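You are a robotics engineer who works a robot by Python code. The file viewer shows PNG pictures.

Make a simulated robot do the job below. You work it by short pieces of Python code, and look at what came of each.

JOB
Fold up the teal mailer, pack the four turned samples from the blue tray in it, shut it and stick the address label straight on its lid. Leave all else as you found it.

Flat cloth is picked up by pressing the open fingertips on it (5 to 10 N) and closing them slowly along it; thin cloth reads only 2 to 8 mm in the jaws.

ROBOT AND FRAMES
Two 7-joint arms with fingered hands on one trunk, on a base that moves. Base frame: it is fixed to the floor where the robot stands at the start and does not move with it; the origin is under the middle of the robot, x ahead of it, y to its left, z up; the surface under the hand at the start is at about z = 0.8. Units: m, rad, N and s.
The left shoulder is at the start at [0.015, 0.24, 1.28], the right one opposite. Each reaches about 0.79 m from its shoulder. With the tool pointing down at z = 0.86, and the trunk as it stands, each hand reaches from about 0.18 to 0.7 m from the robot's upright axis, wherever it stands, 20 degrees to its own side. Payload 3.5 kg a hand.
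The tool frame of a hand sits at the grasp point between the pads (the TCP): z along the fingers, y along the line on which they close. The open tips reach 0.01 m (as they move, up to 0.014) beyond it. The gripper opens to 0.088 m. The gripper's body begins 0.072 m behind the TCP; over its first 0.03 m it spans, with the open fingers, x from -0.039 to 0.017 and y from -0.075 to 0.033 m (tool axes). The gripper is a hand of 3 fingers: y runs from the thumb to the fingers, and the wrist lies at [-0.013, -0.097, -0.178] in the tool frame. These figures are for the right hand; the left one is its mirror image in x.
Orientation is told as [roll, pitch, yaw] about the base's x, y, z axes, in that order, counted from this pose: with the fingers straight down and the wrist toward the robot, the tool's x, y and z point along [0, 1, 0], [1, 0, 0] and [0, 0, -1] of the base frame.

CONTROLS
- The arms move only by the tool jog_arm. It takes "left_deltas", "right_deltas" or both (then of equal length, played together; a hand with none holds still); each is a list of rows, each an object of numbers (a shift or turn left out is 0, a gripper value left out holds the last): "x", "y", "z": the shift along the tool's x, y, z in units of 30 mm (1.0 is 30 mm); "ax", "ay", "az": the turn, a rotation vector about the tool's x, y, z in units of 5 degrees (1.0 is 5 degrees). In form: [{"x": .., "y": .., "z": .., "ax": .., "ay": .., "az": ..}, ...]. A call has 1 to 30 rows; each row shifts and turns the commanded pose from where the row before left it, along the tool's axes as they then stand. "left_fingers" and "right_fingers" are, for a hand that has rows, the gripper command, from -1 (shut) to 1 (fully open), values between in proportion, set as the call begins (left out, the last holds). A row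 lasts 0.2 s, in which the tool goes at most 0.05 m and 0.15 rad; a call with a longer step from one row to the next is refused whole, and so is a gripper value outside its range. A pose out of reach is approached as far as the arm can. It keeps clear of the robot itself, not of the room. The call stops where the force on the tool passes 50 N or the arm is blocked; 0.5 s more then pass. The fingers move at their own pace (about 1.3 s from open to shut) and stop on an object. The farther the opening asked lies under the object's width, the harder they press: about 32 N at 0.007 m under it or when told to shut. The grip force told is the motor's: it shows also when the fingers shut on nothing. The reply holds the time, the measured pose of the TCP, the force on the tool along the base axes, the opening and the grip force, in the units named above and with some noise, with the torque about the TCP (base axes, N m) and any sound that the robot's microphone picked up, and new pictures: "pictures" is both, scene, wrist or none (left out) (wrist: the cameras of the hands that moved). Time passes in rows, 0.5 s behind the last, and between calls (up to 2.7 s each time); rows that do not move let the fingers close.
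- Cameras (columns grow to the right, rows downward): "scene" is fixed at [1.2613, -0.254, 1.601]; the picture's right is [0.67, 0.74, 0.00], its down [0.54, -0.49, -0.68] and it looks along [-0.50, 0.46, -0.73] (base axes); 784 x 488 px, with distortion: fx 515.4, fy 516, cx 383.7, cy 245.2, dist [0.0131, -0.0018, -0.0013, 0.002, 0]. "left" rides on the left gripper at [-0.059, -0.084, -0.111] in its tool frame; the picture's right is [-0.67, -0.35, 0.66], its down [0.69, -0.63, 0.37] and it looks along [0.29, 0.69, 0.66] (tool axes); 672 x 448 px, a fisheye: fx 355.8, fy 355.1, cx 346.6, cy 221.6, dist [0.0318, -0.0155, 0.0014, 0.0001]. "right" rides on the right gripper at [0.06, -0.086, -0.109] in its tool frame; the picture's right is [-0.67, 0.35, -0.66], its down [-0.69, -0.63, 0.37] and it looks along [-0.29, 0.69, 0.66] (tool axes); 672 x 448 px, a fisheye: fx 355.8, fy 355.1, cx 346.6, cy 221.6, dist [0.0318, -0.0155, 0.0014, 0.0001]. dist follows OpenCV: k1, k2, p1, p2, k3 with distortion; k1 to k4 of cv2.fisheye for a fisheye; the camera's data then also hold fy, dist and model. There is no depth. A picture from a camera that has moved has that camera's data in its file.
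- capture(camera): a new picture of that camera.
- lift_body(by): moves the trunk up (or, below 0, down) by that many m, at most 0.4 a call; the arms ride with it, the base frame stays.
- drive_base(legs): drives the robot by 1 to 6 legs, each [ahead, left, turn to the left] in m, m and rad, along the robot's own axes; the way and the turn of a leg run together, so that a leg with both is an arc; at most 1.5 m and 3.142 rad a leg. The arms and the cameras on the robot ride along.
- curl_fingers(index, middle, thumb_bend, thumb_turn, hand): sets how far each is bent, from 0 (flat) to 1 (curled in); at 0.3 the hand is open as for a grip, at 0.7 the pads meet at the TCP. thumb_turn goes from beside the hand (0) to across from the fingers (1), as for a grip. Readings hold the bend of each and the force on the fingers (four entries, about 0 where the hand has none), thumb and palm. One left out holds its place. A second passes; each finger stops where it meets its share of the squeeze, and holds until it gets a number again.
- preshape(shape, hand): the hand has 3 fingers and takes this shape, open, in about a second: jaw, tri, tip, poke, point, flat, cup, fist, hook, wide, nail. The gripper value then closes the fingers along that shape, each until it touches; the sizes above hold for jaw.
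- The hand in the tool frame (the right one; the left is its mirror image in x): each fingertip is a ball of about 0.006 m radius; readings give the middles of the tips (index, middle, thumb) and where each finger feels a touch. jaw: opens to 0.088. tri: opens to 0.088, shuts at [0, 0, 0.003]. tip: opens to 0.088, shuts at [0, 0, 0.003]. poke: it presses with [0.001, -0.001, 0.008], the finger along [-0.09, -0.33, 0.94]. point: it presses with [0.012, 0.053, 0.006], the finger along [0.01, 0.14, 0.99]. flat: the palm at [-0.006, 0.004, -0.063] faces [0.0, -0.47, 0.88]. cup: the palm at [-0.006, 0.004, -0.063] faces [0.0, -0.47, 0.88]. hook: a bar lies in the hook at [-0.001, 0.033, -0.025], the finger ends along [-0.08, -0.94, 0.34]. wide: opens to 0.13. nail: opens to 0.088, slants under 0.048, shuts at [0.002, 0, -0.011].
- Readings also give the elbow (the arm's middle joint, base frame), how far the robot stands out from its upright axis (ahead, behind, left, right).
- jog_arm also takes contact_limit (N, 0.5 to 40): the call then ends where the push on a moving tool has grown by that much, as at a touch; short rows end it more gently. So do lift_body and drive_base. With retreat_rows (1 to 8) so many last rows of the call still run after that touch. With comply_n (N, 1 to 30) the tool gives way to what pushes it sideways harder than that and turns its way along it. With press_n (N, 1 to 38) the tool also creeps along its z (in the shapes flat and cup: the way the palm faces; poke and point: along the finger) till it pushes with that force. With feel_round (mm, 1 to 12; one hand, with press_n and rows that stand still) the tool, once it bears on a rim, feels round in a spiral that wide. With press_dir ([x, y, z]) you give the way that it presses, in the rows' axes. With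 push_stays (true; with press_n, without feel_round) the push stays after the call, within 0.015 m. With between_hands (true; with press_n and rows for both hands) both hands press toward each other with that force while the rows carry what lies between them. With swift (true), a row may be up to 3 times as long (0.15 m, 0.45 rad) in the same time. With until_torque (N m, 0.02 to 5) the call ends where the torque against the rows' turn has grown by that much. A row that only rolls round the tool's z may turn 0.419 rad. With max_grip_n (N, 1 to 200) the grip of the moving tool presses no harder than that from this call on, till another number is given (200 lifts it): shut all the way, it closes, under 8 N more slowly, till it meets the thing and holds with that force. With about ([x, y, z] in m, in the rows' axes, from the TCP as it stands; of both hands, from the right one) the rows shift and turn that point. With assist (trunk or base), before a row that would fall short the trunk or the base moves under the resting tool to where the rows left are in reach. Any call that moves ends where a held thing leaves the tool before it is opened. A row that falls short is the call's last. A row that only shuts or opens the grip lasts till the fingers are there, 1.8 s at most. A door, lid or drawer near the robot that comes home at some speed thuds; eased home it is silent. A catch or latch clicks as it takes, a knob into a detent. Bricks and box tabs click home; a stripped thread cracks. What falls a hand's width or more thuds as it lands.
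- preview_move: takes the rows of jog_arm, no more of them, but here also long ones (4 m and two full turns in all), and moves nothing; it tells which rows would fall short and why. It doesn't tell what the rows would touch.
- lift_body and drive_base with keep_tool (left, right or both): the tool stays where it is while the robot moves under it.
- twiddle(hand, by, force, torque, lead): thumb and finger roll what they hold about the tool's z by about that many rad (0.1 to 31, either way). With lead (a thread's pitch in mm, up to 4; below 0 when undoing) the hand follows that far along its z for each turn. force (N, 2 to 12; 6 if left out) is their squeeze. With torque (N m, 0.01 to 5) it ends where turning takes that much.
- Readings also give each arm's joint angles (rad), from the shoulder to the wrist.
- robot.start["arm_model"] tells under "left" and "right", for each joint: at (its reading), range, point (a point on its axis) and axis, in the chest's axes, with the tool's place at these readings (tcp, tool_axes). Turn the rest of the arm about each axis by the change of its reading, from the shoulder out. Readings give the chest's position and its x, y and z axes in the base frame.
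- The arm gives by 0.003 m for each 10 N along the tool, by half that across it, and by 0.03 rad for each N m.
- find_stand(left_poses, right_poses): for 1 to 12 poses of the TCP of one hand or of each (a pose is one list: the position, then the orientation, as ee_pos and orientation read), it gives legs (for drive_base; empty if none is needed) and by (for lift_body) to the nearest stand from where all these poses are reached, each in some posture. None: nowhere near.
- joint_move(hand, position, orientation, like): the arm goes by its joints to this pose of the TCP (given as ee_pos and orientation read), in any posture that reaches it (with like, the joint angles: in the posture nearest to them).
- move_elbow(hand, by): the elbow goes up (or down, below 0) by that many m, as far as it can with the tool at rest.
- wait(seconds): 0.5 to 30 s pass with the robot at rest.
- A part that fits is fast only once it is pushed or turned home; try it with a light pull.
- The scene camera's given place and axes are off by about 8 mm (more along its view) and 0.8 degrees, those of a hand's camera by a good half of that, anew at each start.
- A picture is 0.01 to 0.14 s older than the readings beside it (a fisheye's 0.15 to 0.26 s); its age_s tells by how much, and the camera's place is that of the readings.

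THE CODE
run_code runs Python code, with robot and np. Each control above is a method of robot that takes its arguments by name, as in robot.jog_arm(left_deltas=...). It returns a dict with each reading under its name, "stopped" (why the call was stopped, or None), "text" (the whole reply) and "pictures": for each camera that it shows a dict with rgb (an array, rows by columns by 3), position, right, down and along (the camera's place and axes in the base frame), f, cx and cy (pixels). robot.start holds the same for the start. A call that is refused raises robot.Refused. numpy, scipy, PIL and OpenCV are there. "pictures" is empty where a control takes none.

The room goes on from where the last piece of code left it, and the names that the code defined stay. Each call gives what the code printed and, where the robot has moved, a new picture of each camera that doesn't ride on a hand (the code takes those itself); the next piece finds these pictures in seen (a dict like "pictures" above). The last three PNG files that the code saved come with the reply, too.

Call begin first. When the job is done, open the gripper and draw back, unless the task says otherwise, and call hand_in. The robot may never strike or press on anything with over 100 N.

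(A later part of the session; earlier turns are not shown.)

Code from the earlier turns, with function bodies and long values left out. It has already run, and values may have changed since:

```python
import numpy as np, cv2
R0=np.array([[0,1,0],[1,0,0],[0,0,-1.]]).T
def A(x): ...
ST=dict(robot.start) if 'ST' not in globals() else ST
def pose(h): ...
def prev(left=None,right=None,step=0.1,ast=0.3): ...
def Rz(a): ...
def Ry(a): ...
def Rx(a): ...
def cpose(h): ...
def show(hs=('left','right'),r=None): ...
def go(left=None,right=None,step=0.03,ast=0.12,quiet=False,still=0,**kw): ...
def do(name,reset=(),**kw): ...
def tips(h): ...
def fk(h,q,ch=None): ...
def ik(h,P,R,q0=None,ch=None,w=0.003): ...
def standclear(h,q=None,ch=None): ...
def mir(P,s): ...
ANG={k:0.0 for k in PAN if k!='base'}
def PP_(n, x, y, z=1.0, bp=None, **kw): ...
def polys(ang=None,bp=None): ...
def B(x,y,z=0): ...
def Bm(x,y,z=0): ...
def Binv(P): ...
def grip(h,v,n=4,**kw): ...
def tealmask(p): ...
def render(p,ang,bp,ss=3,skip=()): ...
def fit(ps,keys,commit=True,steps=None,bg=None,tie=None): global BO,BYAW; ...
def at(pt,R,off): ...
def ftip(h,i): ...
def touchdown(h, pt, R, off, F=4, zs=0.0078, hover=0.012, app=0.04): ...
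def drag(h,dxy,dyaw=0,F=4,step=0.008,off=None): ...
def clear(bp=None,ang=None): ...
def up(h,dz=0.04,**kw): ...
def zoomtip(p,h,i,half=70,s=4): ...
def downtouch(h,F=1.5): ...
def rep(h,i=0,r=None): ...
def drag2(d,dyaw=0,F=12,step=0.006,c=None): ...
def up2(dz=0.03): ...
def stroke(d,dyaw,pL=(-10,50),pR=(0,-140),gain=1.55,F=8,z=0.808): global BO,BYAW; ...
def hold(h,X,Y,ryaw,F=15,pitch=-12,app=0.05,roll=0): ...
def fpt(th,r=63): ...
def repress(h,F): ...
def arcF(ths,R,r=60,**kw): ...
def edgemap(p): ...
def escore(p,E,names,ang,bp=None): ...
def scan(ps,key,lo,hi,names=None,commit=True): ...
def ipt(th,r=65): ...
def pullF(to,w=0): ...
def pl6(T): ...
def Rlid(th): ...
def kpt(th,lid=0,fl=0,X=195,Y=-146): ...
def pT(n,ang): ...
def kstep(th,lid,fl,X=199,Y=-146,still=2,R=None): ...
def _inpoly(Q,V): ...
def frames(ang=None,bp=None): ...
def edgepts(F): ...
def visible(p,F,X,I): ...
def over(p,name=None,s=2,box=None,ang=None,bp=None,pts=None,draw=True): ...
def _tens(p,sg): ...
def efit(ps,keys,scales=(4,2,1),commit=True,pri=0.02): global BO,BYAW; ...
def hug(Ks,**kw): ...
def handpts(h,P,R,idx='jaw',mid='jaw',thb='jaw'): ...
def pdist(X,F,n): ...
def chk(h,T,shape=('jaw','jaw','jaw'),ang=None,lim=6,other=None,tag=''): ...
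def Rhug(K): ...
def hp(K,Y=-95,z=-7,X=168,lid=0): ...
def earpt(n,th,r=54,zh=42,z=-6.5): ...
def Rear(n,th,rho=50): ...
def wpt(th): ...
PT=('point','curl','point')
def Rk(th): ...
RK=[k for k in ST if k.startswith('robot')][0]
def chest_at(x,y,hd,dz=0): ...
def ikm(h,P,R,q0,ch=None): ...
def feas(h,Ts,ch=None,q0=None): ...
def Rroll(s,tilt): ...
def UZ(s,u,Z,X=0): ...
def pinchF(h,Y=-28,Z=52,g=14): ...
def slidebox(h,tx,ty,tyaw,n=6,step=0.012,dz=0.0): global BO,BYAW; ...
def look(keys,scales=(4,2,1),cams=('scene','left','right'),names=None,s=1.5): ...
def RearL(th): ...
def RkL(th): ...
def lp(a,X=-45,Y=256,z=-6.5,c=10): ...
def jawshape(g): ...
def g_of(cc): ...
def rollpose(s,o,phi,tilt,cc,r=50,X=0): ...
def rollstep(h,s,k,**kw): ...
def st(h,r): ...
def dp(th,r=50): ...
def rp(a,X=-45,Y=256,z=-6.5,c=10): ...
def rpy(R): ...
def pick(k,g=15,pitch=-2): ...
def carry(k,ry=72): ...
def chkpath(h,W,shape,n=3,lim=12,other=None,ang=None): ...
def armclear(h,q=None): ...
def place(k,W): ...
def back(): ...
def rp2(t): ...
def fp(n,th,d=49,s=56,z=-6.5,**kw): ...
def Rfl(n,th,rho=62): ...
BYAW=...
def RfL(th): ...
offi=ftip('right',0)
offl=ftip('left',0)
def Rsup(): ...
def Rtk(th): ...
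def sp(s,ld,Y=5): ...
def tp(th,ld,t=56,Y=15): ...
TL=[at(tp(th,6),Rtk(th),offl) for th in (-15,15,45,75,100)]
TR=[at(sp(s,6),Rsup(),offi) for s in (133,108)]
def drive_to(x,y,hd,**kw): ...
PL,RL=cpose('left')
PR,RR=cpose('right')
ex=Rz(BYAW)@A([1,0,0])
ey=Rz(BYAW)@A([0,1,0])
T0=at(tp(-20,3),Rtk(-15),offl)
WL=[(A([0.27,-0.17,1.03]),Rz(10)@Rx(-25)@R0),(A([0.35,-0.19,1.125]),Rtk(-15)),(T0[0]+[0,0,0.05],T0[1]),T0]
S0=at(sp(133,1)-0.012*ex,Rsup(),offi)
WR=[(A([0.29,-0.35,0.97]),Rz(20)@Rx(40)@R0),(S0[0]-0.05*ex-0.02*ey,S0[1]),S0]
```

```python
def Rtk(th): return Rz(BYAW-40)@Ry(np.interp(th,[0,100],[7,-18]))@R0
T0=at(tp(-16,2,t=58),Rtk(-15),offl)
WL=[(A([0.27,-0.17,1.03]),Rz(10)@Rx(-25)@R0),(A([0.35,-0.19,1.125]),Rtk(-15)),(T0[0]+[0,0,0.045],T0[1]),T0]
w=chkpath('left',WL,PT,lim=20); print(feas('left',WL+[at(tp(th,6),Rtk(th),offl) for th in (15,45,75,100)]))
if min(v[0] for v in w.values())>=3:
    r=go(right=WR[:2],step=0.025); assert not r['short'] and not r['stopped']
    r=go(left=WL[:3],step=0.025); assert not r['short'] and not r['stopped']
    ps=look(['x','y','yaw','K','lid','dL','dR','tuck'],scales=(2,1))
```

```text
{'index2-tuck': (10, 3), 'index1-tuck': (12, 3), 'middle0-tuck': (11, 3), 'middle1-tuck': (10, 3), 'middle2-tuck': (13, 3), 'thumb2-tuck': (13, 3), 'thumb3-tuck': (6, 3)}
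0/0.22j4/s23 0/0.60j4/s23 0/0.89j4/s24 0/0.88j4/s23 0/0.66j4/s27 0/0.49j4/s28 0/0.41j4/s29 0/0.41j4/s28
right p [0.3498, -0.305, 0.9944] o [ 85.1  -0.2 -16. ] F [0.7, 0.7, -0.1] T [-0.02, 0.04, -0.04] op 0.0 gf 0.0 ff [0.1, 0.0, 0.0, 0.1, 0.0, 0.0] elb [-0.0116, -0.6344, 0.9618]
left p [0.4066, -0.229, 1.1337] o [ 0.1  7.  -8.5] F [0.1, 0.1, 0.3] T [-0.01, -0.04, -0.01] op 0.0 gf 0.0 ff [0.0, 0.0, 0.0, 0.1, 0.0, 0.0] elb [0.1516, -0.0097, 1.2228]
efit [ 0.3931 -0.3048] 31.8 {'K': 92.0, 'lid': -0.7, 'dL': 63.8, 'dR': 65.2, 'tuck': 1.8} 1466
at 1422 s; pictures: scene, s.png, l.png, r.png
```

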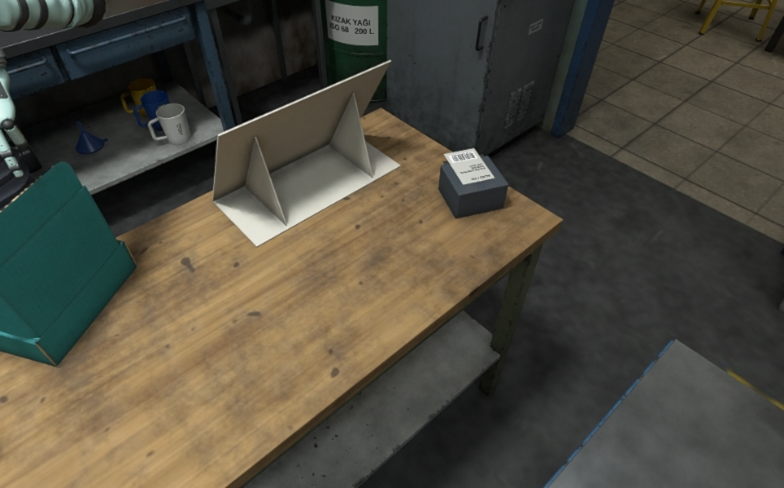

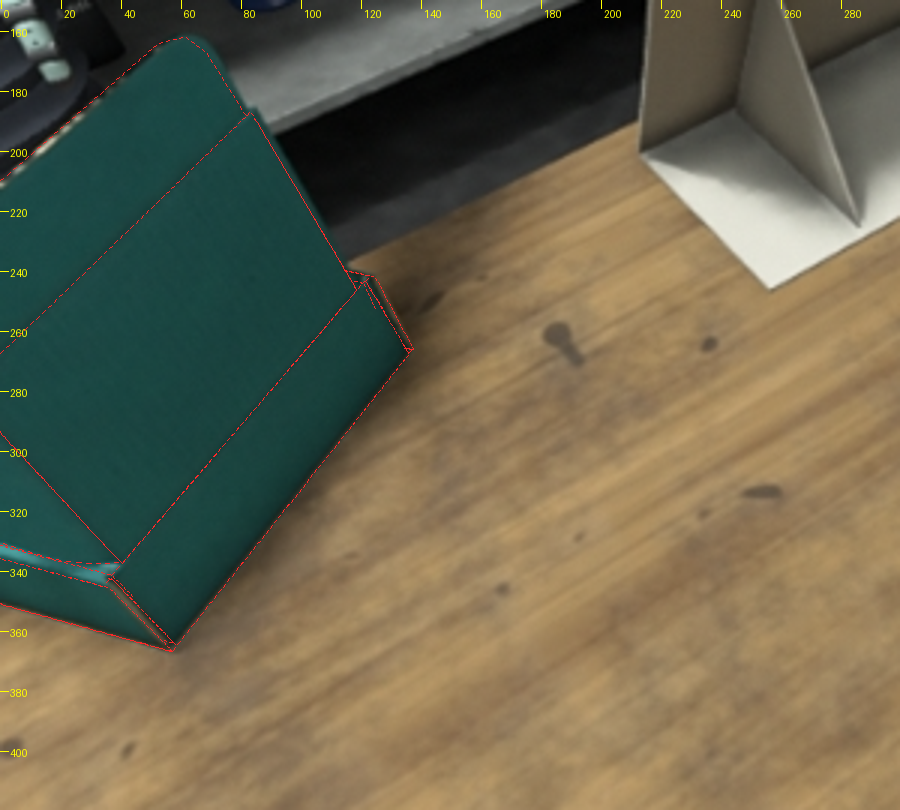

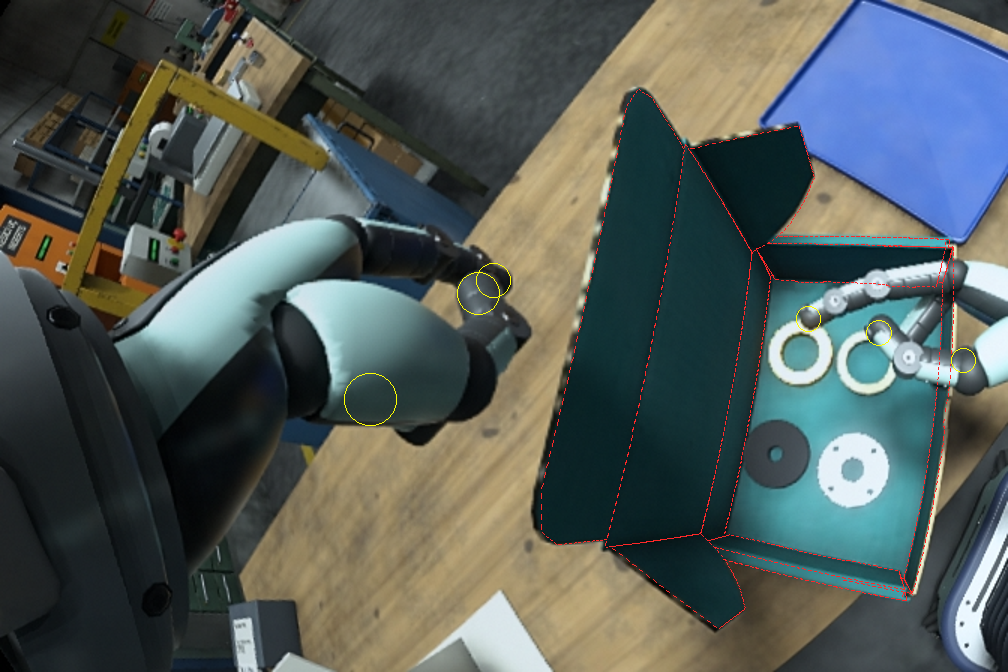

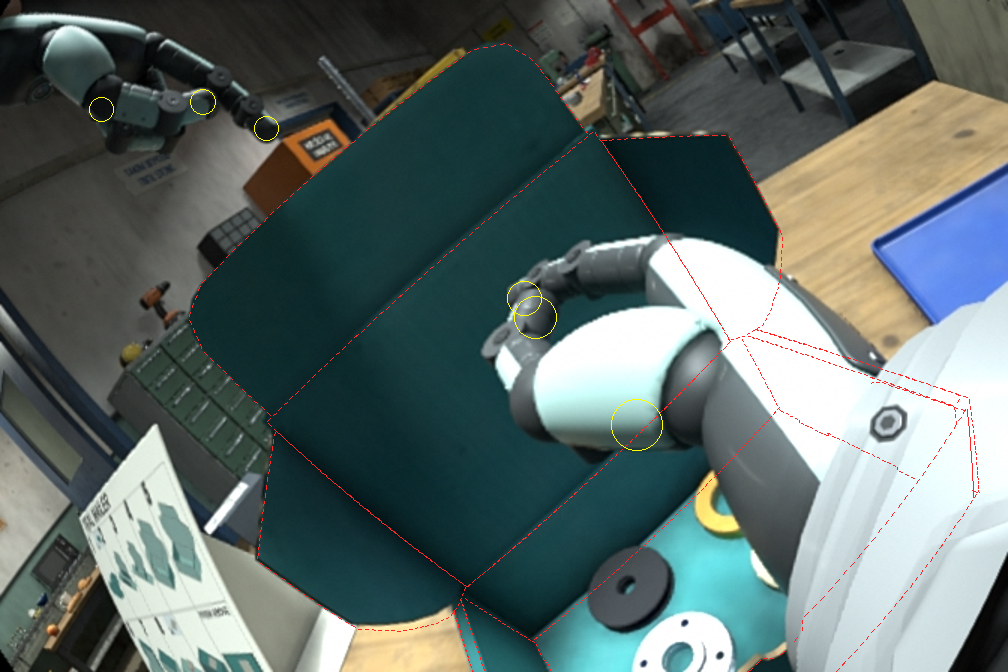

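```python
T0=at(tp(-16,2,t=58),Rtk(-15),offl); S1=at(sp(133,5),Rsup(),offi)
r=go(left=T0,step=0.012,quiet=True); rep('left',0,r)
r=go(right=S1,step=0.012,quiet=True); rep('right',0,r)
for th in (0,12,25,38,50):
    r=go(left=at(tp(th,5,t=57),Rtk(th),offl),step=0.005,quiet=True,still=1); print(th); rep('left',0,r); rep('right',0,r)
    assert not r['short'] and not r['stopped']
ANG.update(lid=5,tuck=50)
ps=look(['x','y','yaw','lid','dL','dR','tuck'],scales=(4,2,1))
```

```text
tip [ 82.2  15.2 280. ] touch rel None F [ 0.5  0.3 -0.1] ff [0.1, 0.0, 0.0, 0.0, 0.1, 0.0]
  tip [ 52.7   5.6 206.8] touch rel None F [-0.4 -0.9  1.4] ff [0.0, 0.0, 0.0, 0.1, 0.0, 0.0]
0
  tip [ 57.3  16.7 278.8] touch rel [-4.1 -0.5  0.4] F [ 0.2 -0.6 -0.2] ff [0.6, 0.1, 0.1, 0.0, 0.0, 0.0]
  tip [ 52.4   5.3 206.7] touch rel None F [ 0.1  0.3 -0.7] ff [0.1, 0.0, 0.0, 0.0, 0.0, 0.1]
12
  tip [ 47.7  15.4 280.5] touch rel [-4.5 -0.1 -1.3] F [3.3 0.1 0.3] ff [2.6, 0.1, 0.0, 0.0, 0.0, 0.0]
  tip [ 51.    3.4 205.9] touch rel [ 6.  -0.5  3.1] F [-3.  -1.2 -0.1] ff [3.2, 0.0, 0.1, 0.1, 0.0, 0.0]
25
  tip [ 33.7  16.4 277. ] touch rel [-3.7 -0.  -2.5] F [ 4.6  0.9 -0.2] ff [4.1, 0.0, 0.0, 0.0, 0.0, 0.0]
  tip [ 49.7   5.7 205.8] touch rel [ 5.1 -1.4  3. ] F [-4.5  0.2  0.2] ff [5.2, 0.0, 0.0, 0.1, 0.0, 0.0]
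38
  tip [ 22.6  14.6 271.5] touch rel [-3.3 -0.5 -2.6] F [ 4.8 -1.6  1. ] ff [4.7, 0.1, 0.0, 0.1, 0.1, 0.0]
  tip [ 50.3   5.5 204.8] touch rel [ 5.2 -1.5  3.2] F [-4.2  0.5 -2.8] ff [5.7, 0.0, 0.1, 0.0, 0.0, 0.0]
50
  tip [ 12.   14.1 261.7] touch rel [-2.2  0.4 -2.4] F [ 4.6 -1.1  2.9] ff [5.0, 0.0, 0.0, 0.1, 0.0, 0.1]
  tip [ 48.5   0.7 206.1] touch rel [5.8 2.2 4.8] F [-5.4  0.5 -1.5] ff [5.2, 0.1, 0.1, 0.0, 0.0, 0.0]
efit [ 0.4087 -0.2962] 37.1 {'lid': 12.2, 'dL': 63.2, 'dR': 64.9, 'tuck': 37.7} 1260
at 1432 s; pictures: scene, s.png, l.png, r.png
```

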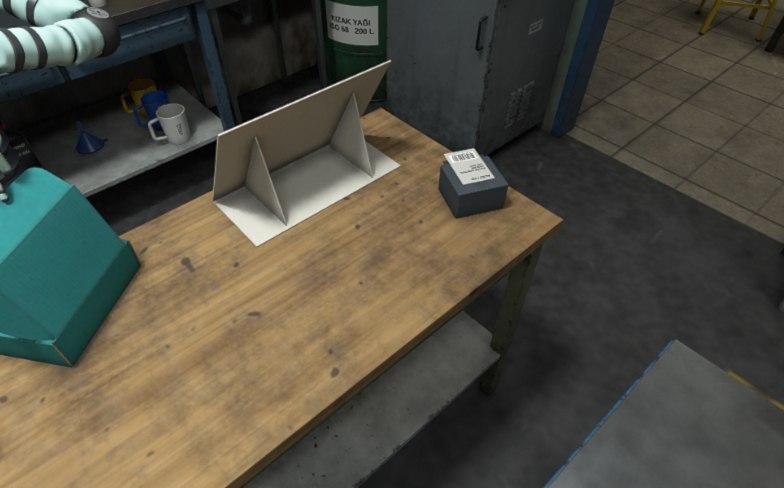

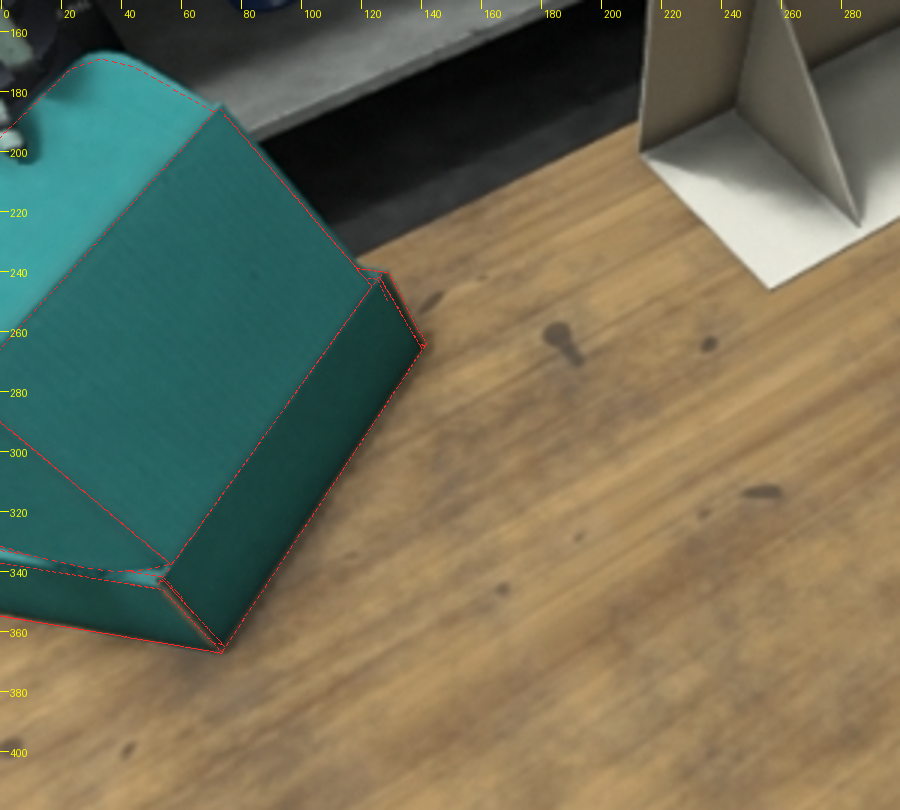

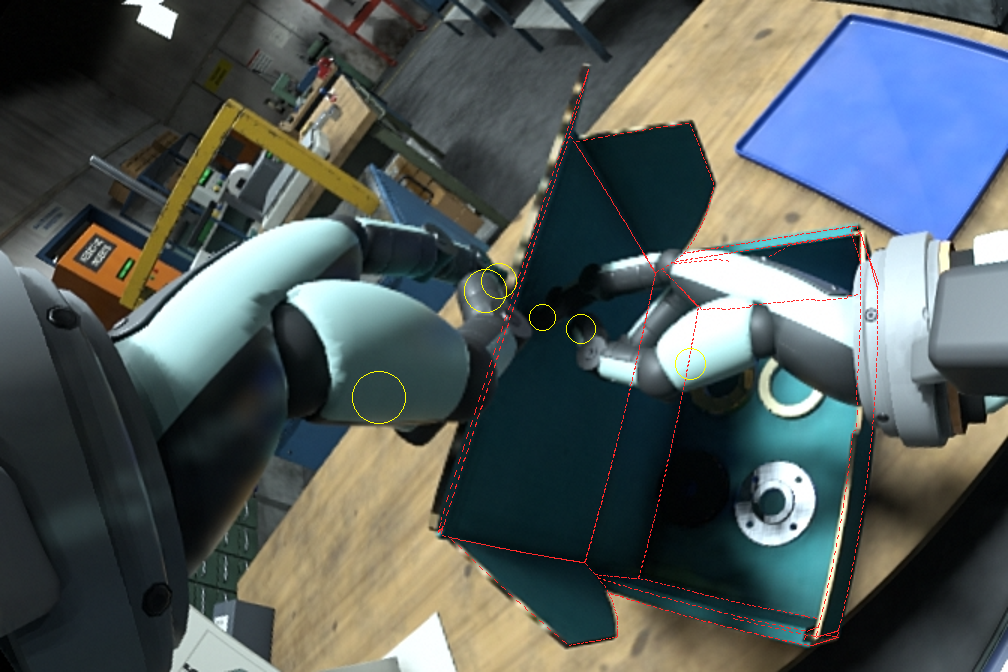

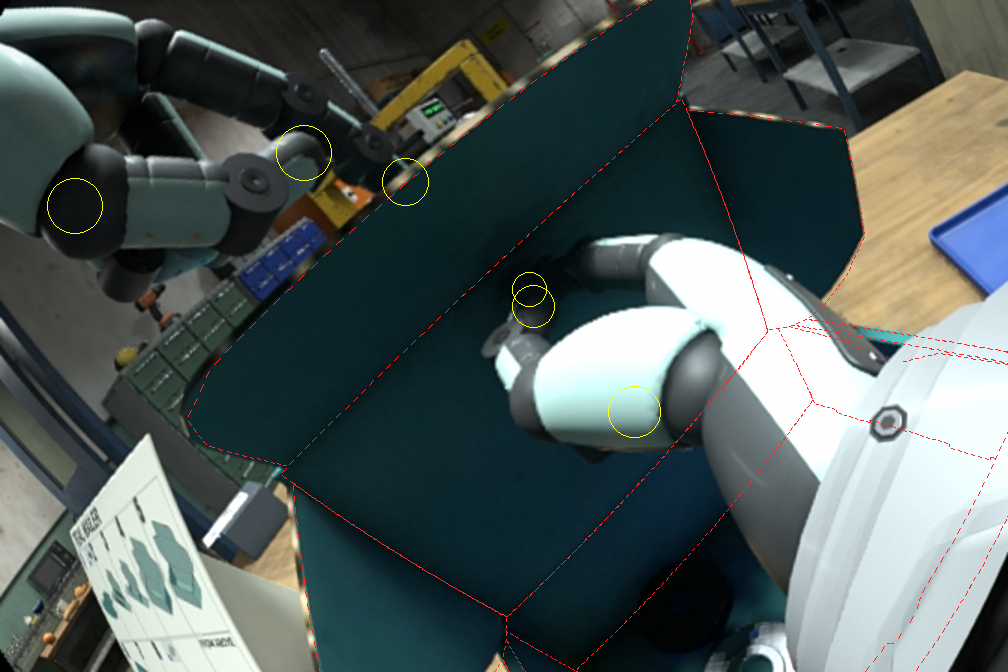

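```python
def inpanel(n,X):
    R,t=frames()[n]; return ((A(X)-t)@R*1000).round(1)
efit(list(PS.values()),['x','y','yaw','K','lid','tuck','tilt','roll'],scales=(2,1),commit=False)
print('left on tuck',inpanel('tuck',tips('left')[0])-[301,0,0],'right on lid',inpanel('lid',tips('right')[0])-[150.5,0,0])
rep('left');rep('right'); print(ST['left_fingertips'],ST['right_fingertips'],ST['left_bend'],ST['right_bend'])
r=do('wait',seconds=1); print(A(r['left_mean force'])@Rz(BYAW),A(r['right_mean force'])@Rz(BYAW))
for h in('left','right'): print(h,(pose(h)[0]-cpose(h)[0])*1000)
```

```text
efit [ 0.4087 -0.2962] 37.1 {'K': 92.0, 'lid': 12.2, 'tuck': 37.7, 'tilt': 0.0, 'roll': 0.0} 1277
left on tuck [60.6 17.1 -5.4] right on lid [139.7   0.3  10.8]
  tip [ -5.6  17.1 262.4] touch rel [-1.9  0.2 -3.4] F [ 5.7 -1.6  1.8] ff [4.7, 0.0, 0.1, 0.0, 0.1, 0.0]
  tip [ 31.3   0.3 207. ] touch rel [7.6 0.8 4. ] F [-4.8  0.4  0. ] ff [5.7, 0.1, 0.1, 0.1, 0.0, 0.1]
[[-0.0119, 0.0517, -0.0003], [0.0075, -0.0066, -0.0488], [-0.0157, 0.0259, -0.0216]] [[0.0115, 0.0531, -0.002], [-0.0081, -0.0056, -0.0486], [0.0152, 0.0255, -0.0214]] [0.29, 1.0, 0.98, 0.87] [0.29, 1.0, 0.99, 0.88]
[ 4.5802 -1.8357  1.73  ] [-5.7825  0.3628 -0.81  ]
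left [-1.1176 -2.0226  1.5873]
right [-0.2052 -1.031   3.1335]
at 1433 s; pictures: scene
```

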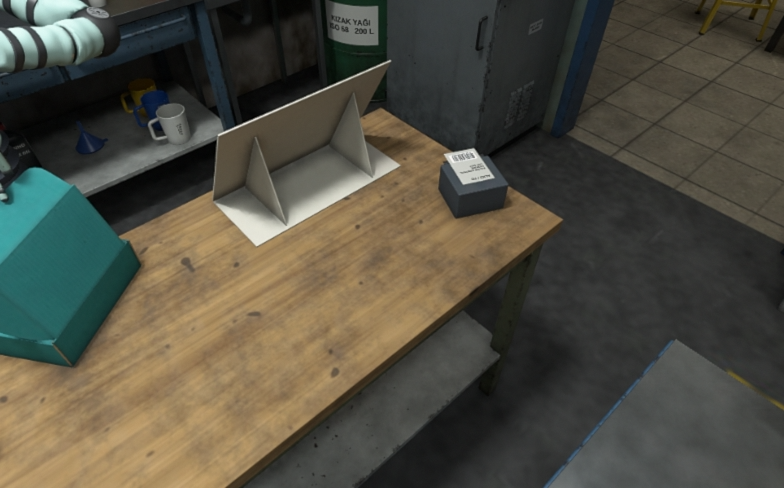

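```python
RS=cpose('right')[1]
def Rtk(th): return Rz(-8.5)@Ry(np.interp(th,[0,100],[7,-18]))@R0
for th,s,t,Y in ((46,136,59,13),(56,131,58,10),(66,125,57,8),(76,119,57,8)):
    r=go(left=at(tp(th+2,12,t=t,Y=Y),Rtk(th+8),offl),right=at(sp(s,11.5,Y=3),RS,offi),step=0.004,quiet=True,still=1); print(th); rep('left',0,r); rep('right',0,r)
    assert not r['short'] and not r['stopped']
ANG.update(tuck=76)
ps=look(['x','y','yaw','lid','dL','dR','tuck'],scales=(4,2,1))
print('left on tuck',inpanel('tuck',tips('left')[0])-[301,0,0],'right on lid',inpanel('lid',tips('right')[0])-[150.5,0,0])
```

```text
46
  tip [-11.6  16.3 256.1] touch rel [-1.2 -0.3 -2.9] F [4.7 0.2 1.9] ff [4.4, 0.0, 0.1, 0.0, 0.0, 0.1]
  tip [ 34.2   0.9 206. ] touch rel [ 6.7 -1.4  4.2] F [-7.5 -0.1  0.6] ff [6.5, 0.0, 0.0, 0.0, 0.0, 0.1]
56
  tip [-15.6  10.9 247.7] touch rel [-1.6  0.  -4.1] F [1.5 2.4 4.2] ff [3.7, 0.1, 0.0, 0.0, 0.0, 0.0]
  tip [ 35.    2.8 199.7] touch rel [ 5.7 -1.5  3.9] F [-2.9 -0.9  1. ] ff [3.5, 0.1, 0.0, 0.0, 0.0, 0.0]
66
  tip [-18.1   9.1 239.1] touch rel [-0.7 -0.2 -2.3] F [1.  3.  4.6] ff [4.1, 0.0, 0.1, 0.0, 0.0, 0.0]
  tip [ 38.1   4.1 191.6] touch rel [ 6.4 -1.   4.8] F [-2.1  0.5 -0.3] ff [2.5, 0.1, 0.1, 0.0, 0.1, 0.0]
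76
  tip [-19.1   8.2 229.1] touch rel [ 0.1  1.  -4.7] F [ 0.7 -0.3  3.4] ff [3.2, 0.1, 0.1, 0.1, 0.0, 0.1]
  tip [ 40.    1.9 186.9] touch rel [ 5.9 -1.2  3.3] F [-2.3 -0.   0. ] ff [1.7, 0.0, 0.0, 0.1, 0.0, 0.0]
efit [ 0.4097 -0.2958] 37.1 {'lid': 11.4, 'dL': 63.2, 'dR': 65.5, 'tuck': 72.5} 1070
left on tuck [60.7  7.9 -3.3] right on lid [118.    4.7  10.5]
at 1439 s; pictures: scene, s.png, l.png, r.png
```

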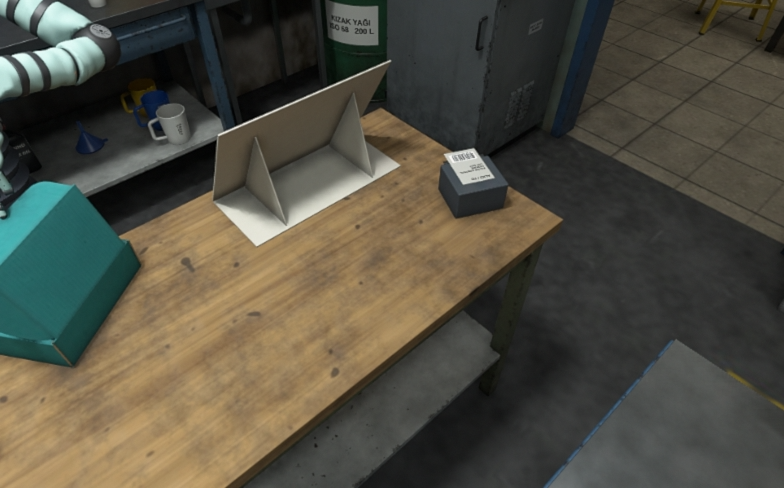

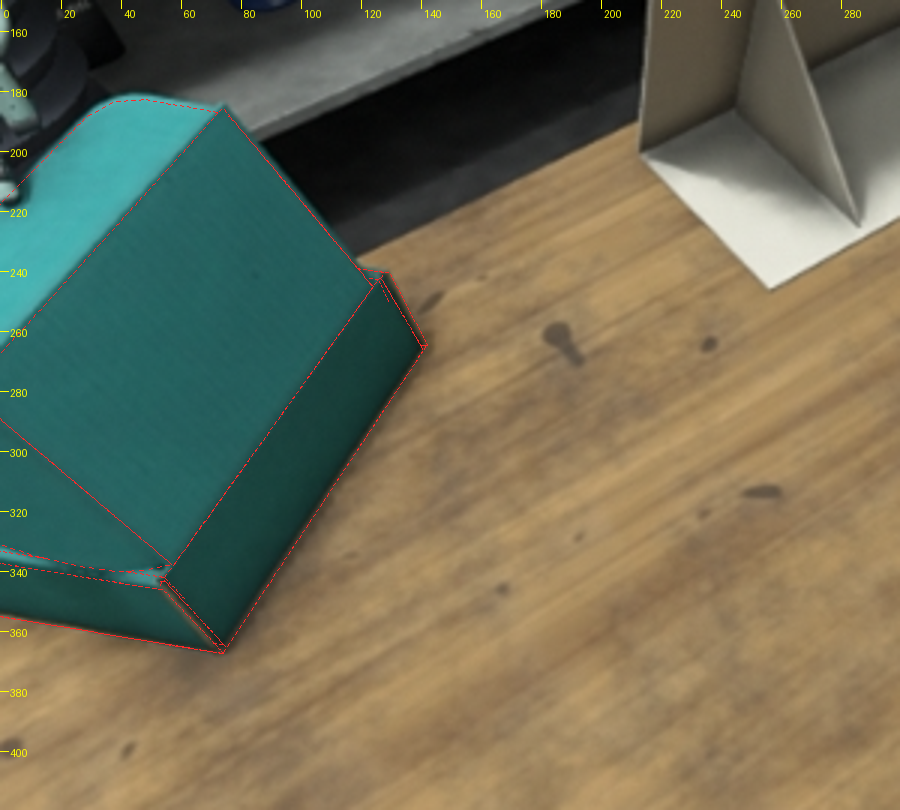

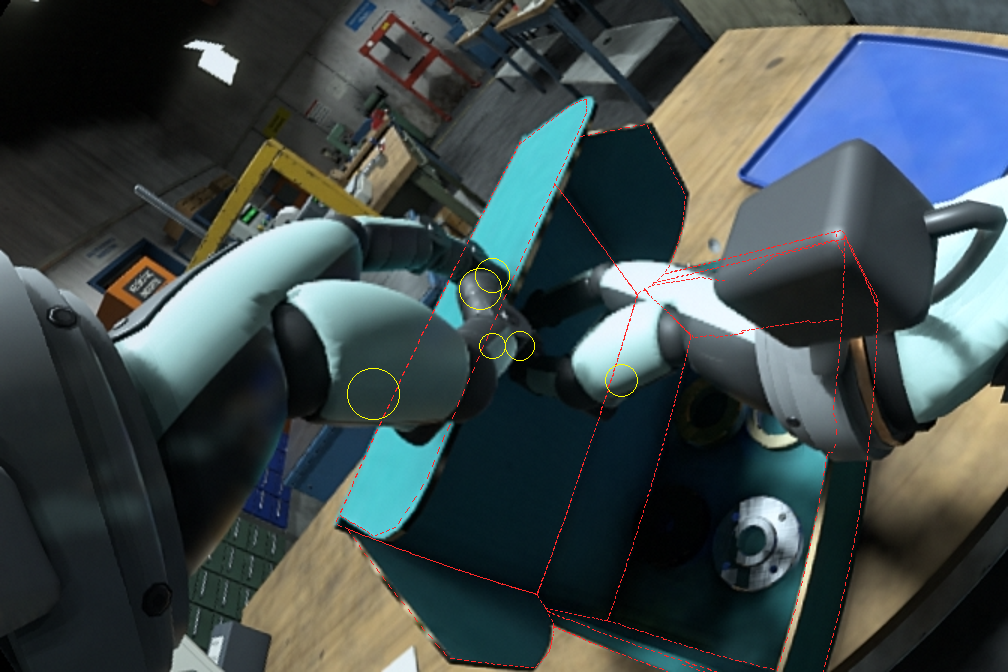

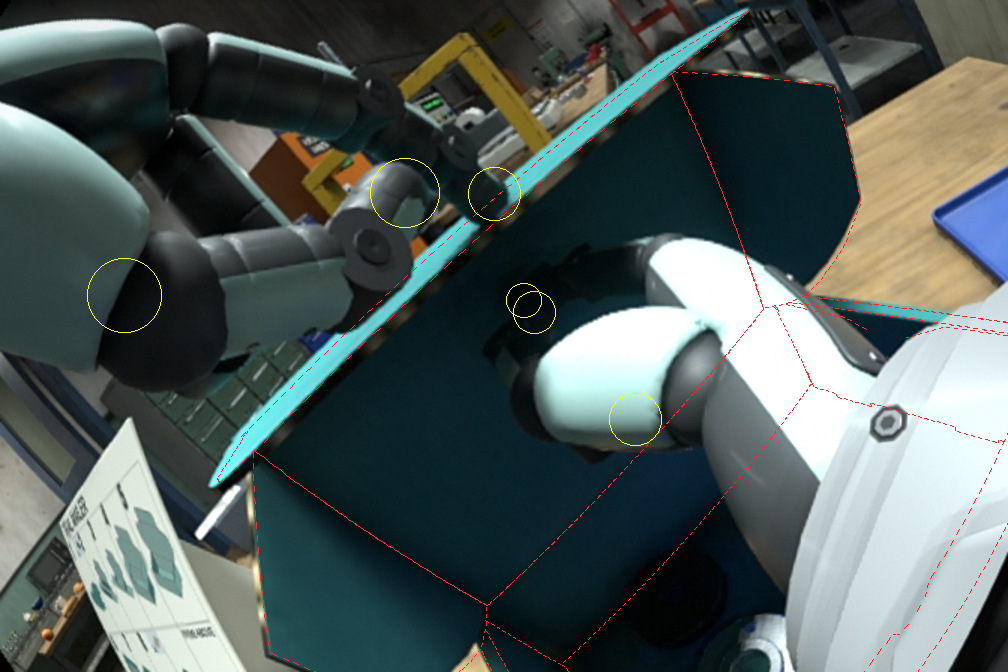

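```python
for th,s,t,Y in ((86,112,56,6),(94,107,55,6),(101,104,55,6)):
    TL=at(tp(th+2,11.5,t=t,Y=Y),Rtk(min(th+8,100)),offl); TR=at(sp(s,11.5,Y=3),RS,offi)
    o=chk('right',TR,PT,ang=dict(tuck=th),lim=8,other=(TL,PT))
    r=go(left=TL,right=TR,step=0.004,quiet=True,still=1); print(th); rep('left',0,r); rep('right',0,r)
    assert not r['short'] and not r['stopped']
ANG.update(tuck=99)
ps=look(['x','y','yaw','lid','dL','dR','tuck'],scales=(4,2,1))
print('left on tuck',inpanel('tuck',tips('left')[0])-[301,0,0],'right on lid',inpanel('lid',tips('right')[0])-[150.5,0,0])
```

```text
{'index2-lid': 1}
86
  tip [-18.6   9.5 217.8] touch rel [ 0.2 -0.2 -3.5] F [-0.5  1.   3.4] ff [2.9, 0.0, 0.1, 0.0, 0.0, 0.0]
  tip [ 39.5   2.1 180.2] touch rel None F [-0.6 -0.2  1.1] ff [0.1, 0.0, 0.0, 0.0, 0.0, 0.1]
 {'index2-lid': 1}
94
  tip [-16.5   8.7 211.9] touch rel [-0.3 -1.3 -4.5] F [-1.2  2.9  3.2] ff [3.5, 0.0, 0.1, 0.1, 0.1, 0.1]
  tip [ 42.2   2.4 175. ] touch rel None F [0.8 0.8 0.4] ff [0.0, 0.0, 0.1, 0.0, 0.1, 0.1]
 {'index2-lid': 1, 'index0-tuck': 6, 'palmA-tuck': 7, 'thumb1-tuck': 7, 'thumb2-tuck': 6}
101
  tip [-14.5   4.8 206. ] touch rel [ 2.9 -0.6 -3.5] F [-1.   3.1  2.8] ff [3.5, 0.0, 0.0, 0.1, 0.0, 0.1]
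  tip [ 43.5   3.1 173.4] touch rel None F [ 0.8 -0.5 -0.2] ff [0.1, 0.0, 0.0, 0.0, 0.0, 0.1]
efit [ 0.4089 -0.2958] 37.1 {'lid': 10.6, 'dL': 63.7, 'dR': 65.5, 'tuck': 96.6} 1024
left on tuck [59.1  4.6 -4. ] right on lid [103.6   2.4   9.6]
at 1443 s; pictures: scene, s.png, l.png, r.png
```

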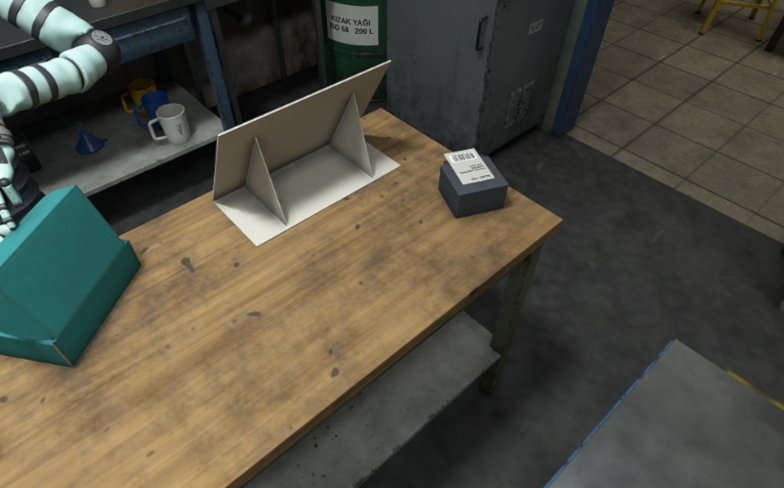

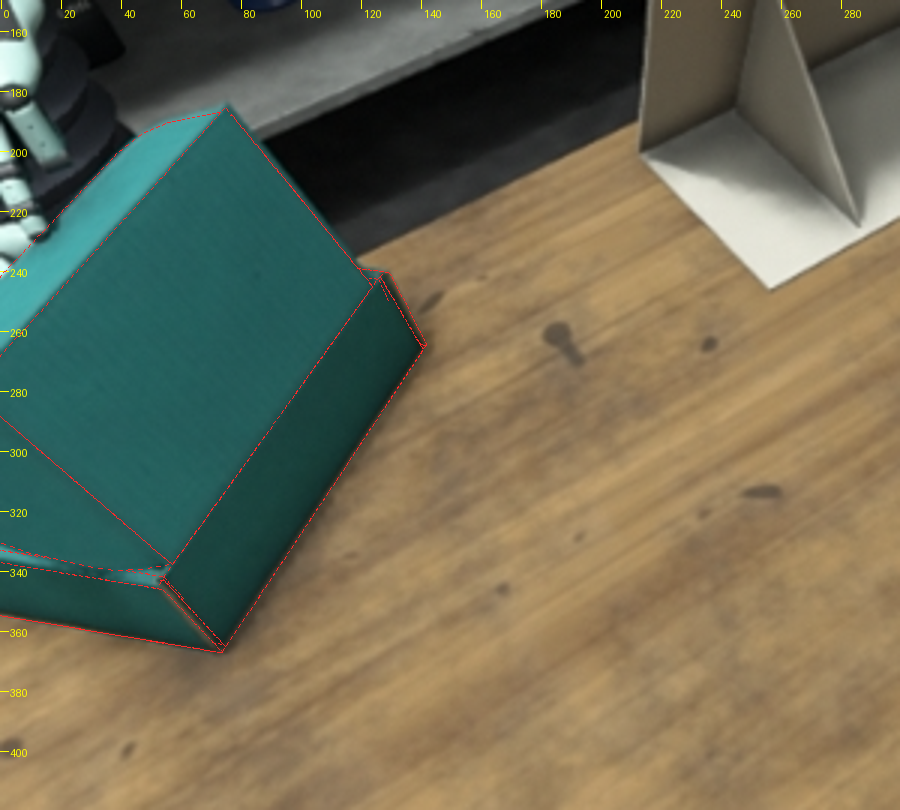

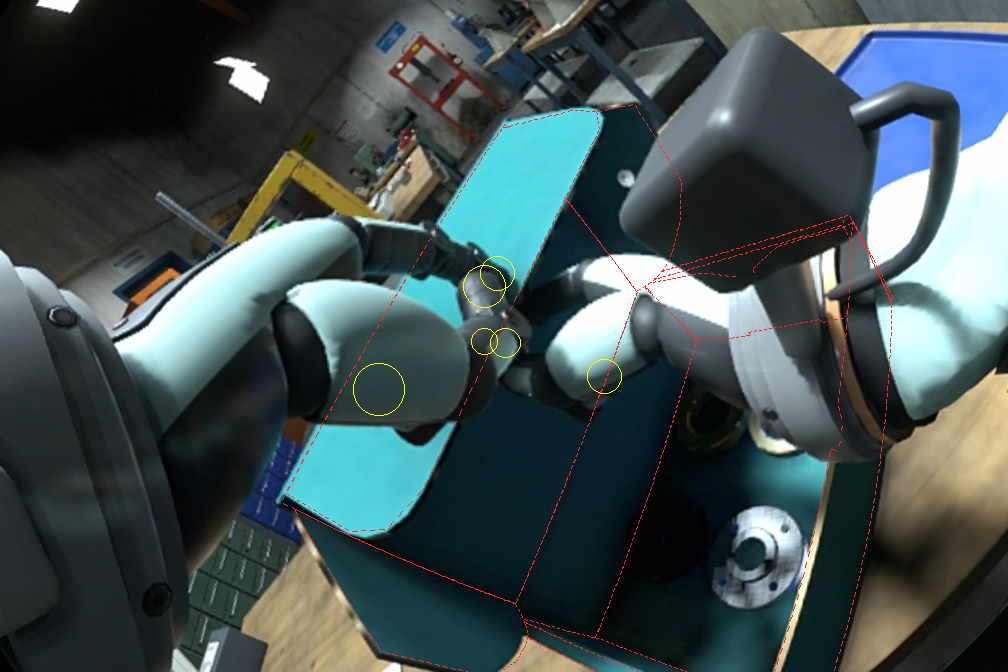

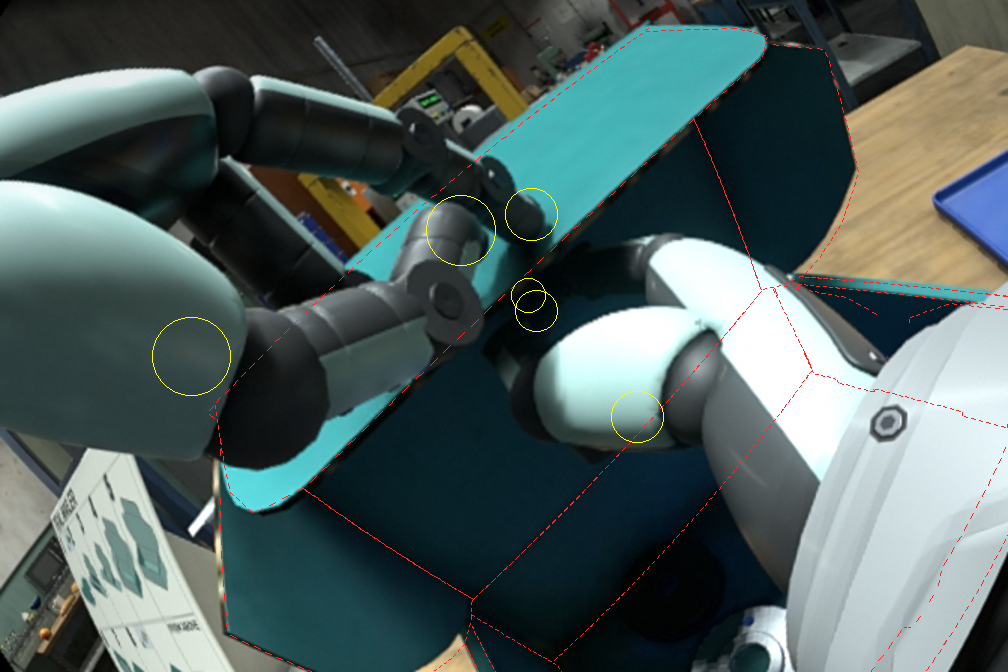

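```python
ex=Rz(BYAW)@A([1,0,0]); ey=Rz(BYAW)@A([0,1,0])
W=[at(tp(th,ld,t=55,Y=6),Rtk(min(th+8,100)),offl) for th,ld in((90,10),(75,8),(60,5),(45,3))]
r=go(left=W,step=0.006,quiet=True); rep('left',0,r); rep('right',0,r)
PL,RL=cpose('left'); PR,RR=cpose('right')
WLr=[(PL+[0,0,0.04]-0.02*ex,RL),(PL+[0,0,0.06]-0.06*ex+0.08*ey,RL)]
WRr=[(PR-0.07*ex-0.03*ey,RR)]
print(feas('left',WLr),feas('right',WRr))
r=go(left=WLr,right=WRr,step=0.015)
ANG.update(tuck=65,lid=5)
ps=look(['x','y','yaw','lid','dL','dR','tuck'],scales=(4,2,1))
```

```text
tip [ 24.5   7.7 265.8] touch rel None F [ 0.5 -0.7 -0.1] ff [0.0, 0.0, 0.1, 0.0, 0.0, 0.0]
  tip [ 44.9   1.4 173. ] touch rel None F [ 0.   0.2 -0.6] ff [0.0, 0.0, 0.0, 0.0, 0.0, 0.0]
0/0.49j4/s29 0/0.14j4/s30 0/0.52j2
left p [0.2758, -0.229, 1.1197] o [-0.1 -6.2 -8.5] F [0.1, 0.1, -0.1] T [0.02, 0.02, 0.0] op 0.0 gf 0.1 ff [0.0, 0.0, 0.0, 0.1, 0.0, 0.0] elb [0.0852, 0.0617, 1.1944]
right p [0.3523, -0.3195, 0.9605] o [ 85.1   0.2 -16.2] F [-0.1, -0.1, -0.8] T [0.01, 0.0, -0.01] op 0.0001 gf 0.1 ff [0.0, 0.0, 0.1, 0.0, 0.0, 0.0] elb [-0.0038, -0.6563, 0.967]
efit [ 0.4078 -0.2955] 36.8 {'lid': 1.9, 'dL': 64.4, 'dR': 64.8, 'tuck': 67.5} 1590
at 1450 s; pictures: scene, s.png, l.png, r.png
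```

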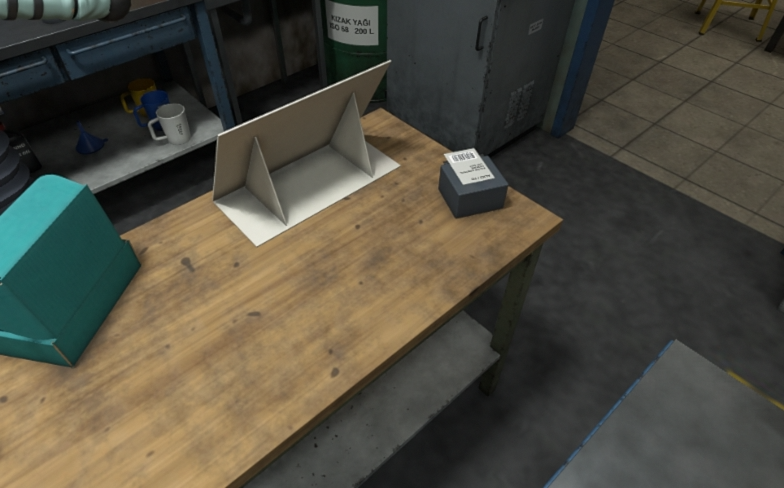

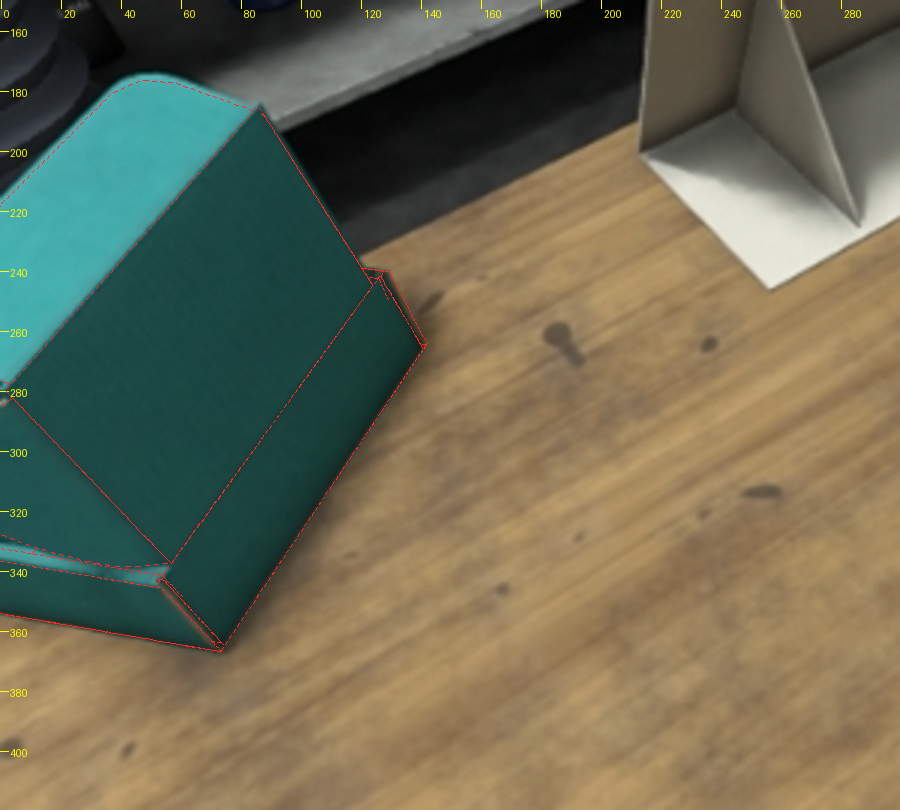

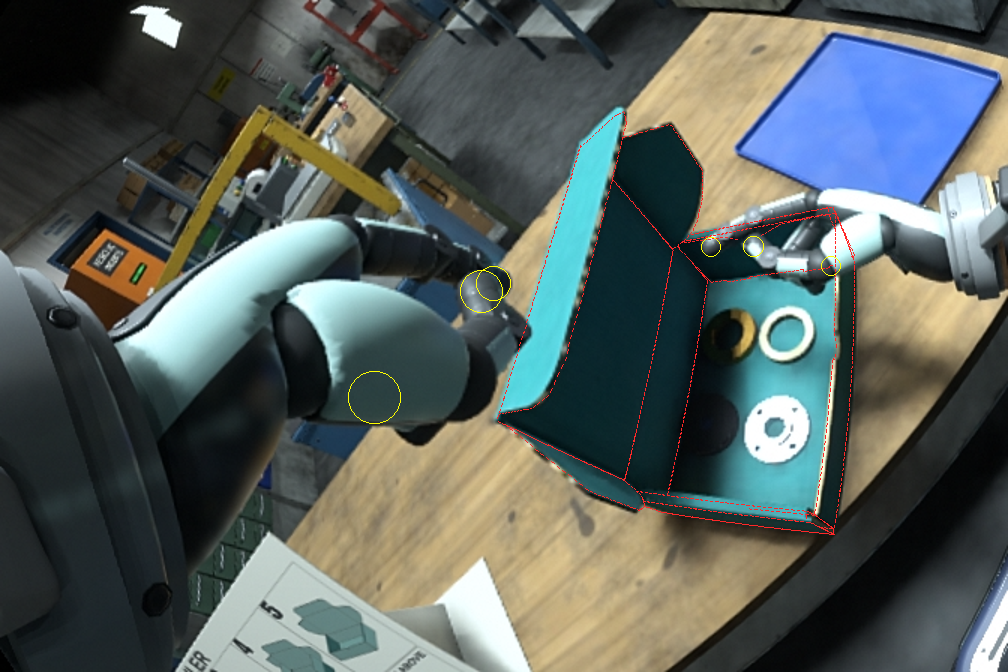

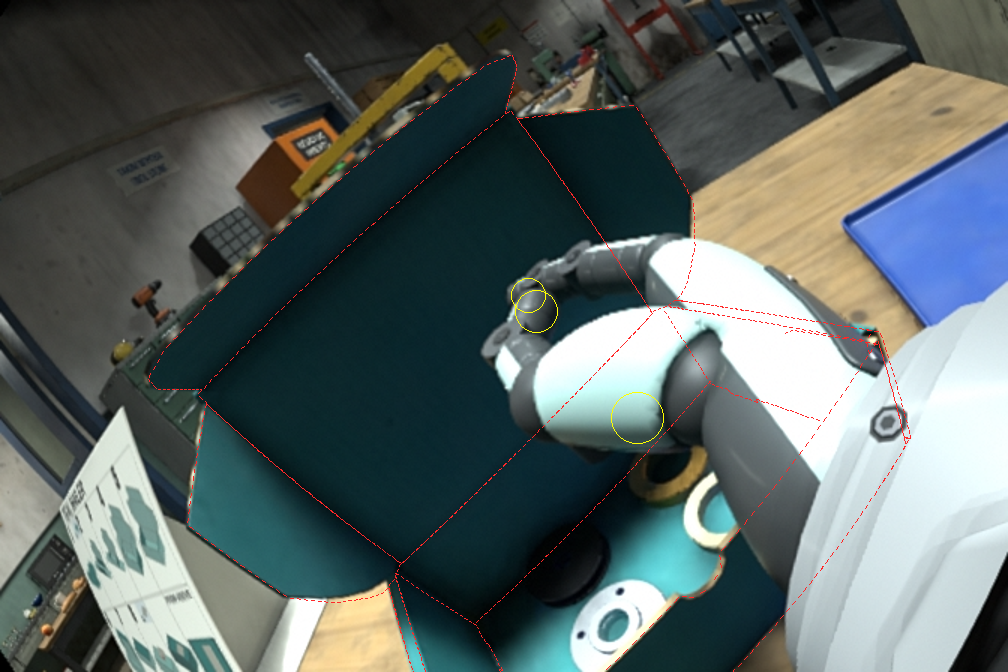

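```python
def Rl(ld): return Rz(BYAW-42)@Ry(np.interp(ld,[0,55],[-8,-38]))@R0
def TLid(ld,th=86,t=30,Y=0): return at(tp(th,ld,t=t,Y=Y),Rl(ld),offl)
PR,RR=cpose('right')
TRv=(Bm(-150,-120,135),Rz(BYAW-15)@Ry(-25)@Rx(55)@R0)
WR=[(PR-0.06*ex-0.04*ey,RR),TRv]
print(TRv[0]); chkpath('right',WR,PT,lim=25); print(feas('right',WR))
WL=[TLid(2,50),TLid(2,66),TLid(8,80)]+[TLid(l) for l in(15,25,35,45,55)]
print(feas('left',WL))
for l in (8,25,40,55): chk('left',TLid(l),PT,ang=dict(lid=l,tuck=86),lim=8,other=(TRv,PT),tag=l); chk('right',TRv,PT,ang=dict(lid=l,tuck=86),lim=25)
chkpath('left',WL[:1],PT,lim=10)
```

```text
[ 0.3596 -0.4814  0.935 ]
{}
0/0.48j4 0/0.68j4
0/0.62j4/s25 0/0.61j4/s26 0/0.54j4/s27 0/0.49j4/s28 0/0.45j4/s30 0/0.46j4/s31 0/0.52j4/s32 0/0.63j4/s32
8 {'index2-tuck': 0}
 {}
25 {'index2-tuck': 0}
 {}
40 {'index2-tuck': 0}
 {}
55 {'index2-tuck': 0}
 {}
{'index2-tuck': (9, 0)}
at 1450 s; pictures: none, as the robot has not moved
```

```python
r=go(right=WR,left=WL[:1],step=0.02); assert not r['short'] and not r['stopped']
for l,th in ((2,66),(6,78),(10,84),(14,86),(18,86),(22,86)):
    r=go(left=TLid(l,th),step=0.004,quiet=True,still=1); print(l,end=''); rep('left',0,r)
    assert not r['short'] and not r['stopped']
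    if ST['left_finger forces'][0]>12: break
ANG.update(lid=l,tuck=84)
ps=look(['x','y','yaw','lid','dL','dR','tuck'],scales=(4,2,1))
print('left on tuck',inpanel('tuck',tips('left')[0])-[301,0,0])
```

```text
left p [0.3921, -0.2505, 1.0376] o [ 0.3 -9.3 -5.2] F [0.3, 0.7, 0.6] T [0.02, -0.03, 0.02] op 0.0 gf 0.0 ff [0.1, 0.0, 0.0, 0.1, 0.0, 0.0] elb [0.1081, 0.0028, 1.1376]
right p [0.3604, -0.4805, 0.9351] o [ 55.2 -24.9  21.9] F [-0.8, 0.1, 0.2] T [-0.02, 0.01, -0.02] op 0.0001 gf 0.1 ff [0.1, 0.0, 0.0, 0.1, 0.0, 0.0] elb [0.0928, -0.8494, 1.0742]
2  tip [ 37.7  -0.3 241.3] touch rel None F [ 0.4 -0.2  0.1] ff [0.1, 0.0, 0.0, 0.1, 0.0, 0.1]
6  tip [ 23.4   0.3 232.4] touch rel [ 0.1  0.5 -5.1] F [-0.5  0.3  2.4] ff [1.9, 0.0, 0.0, 0.0, 0.1, 0.0]
10  tip [ 11.9   0.2 226.6] touch rel [-0.  -0.5 -4.9] F [-0.6 -1.2  2.8] ff [2.8, 0.1, 0.0, 0.0, 0.1, 0.0]
14  tip [  3.9   2.2 222.3] touch rel [ 0.1  0.8 -4.5] F [ 1.9 -0.5  3.2] ff [3.3, 0.0, 0.0, 0.0, 0.0, 0.1]
18  tip [ -6.9   2.9 216.3] touch rel [ 0.6 -0.1 -4.4] F [ 1.2 -0.2  3.5] ff [3.1, 0.0, 0.0, 0.0, 0.0, 0.1]
22  tip [-18.    1.5 209.6] touch rel [ 1.1 -0.8 -4. ] F [1.9 0.7 2.8] ff [2.5, 0.1, 0.1, 0.0, 0.0, 0.1]
efit [ 0.4086 -0.2954] 36.5 {'lid': 13.7, 'dL': 64.6, 'dR': 64.5, 'tuck': 88.9} 1501
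left on tuck [53.6  1.8 -3.4]
at 1462 s; pictures: scene, s.png, l.png, r.png
```

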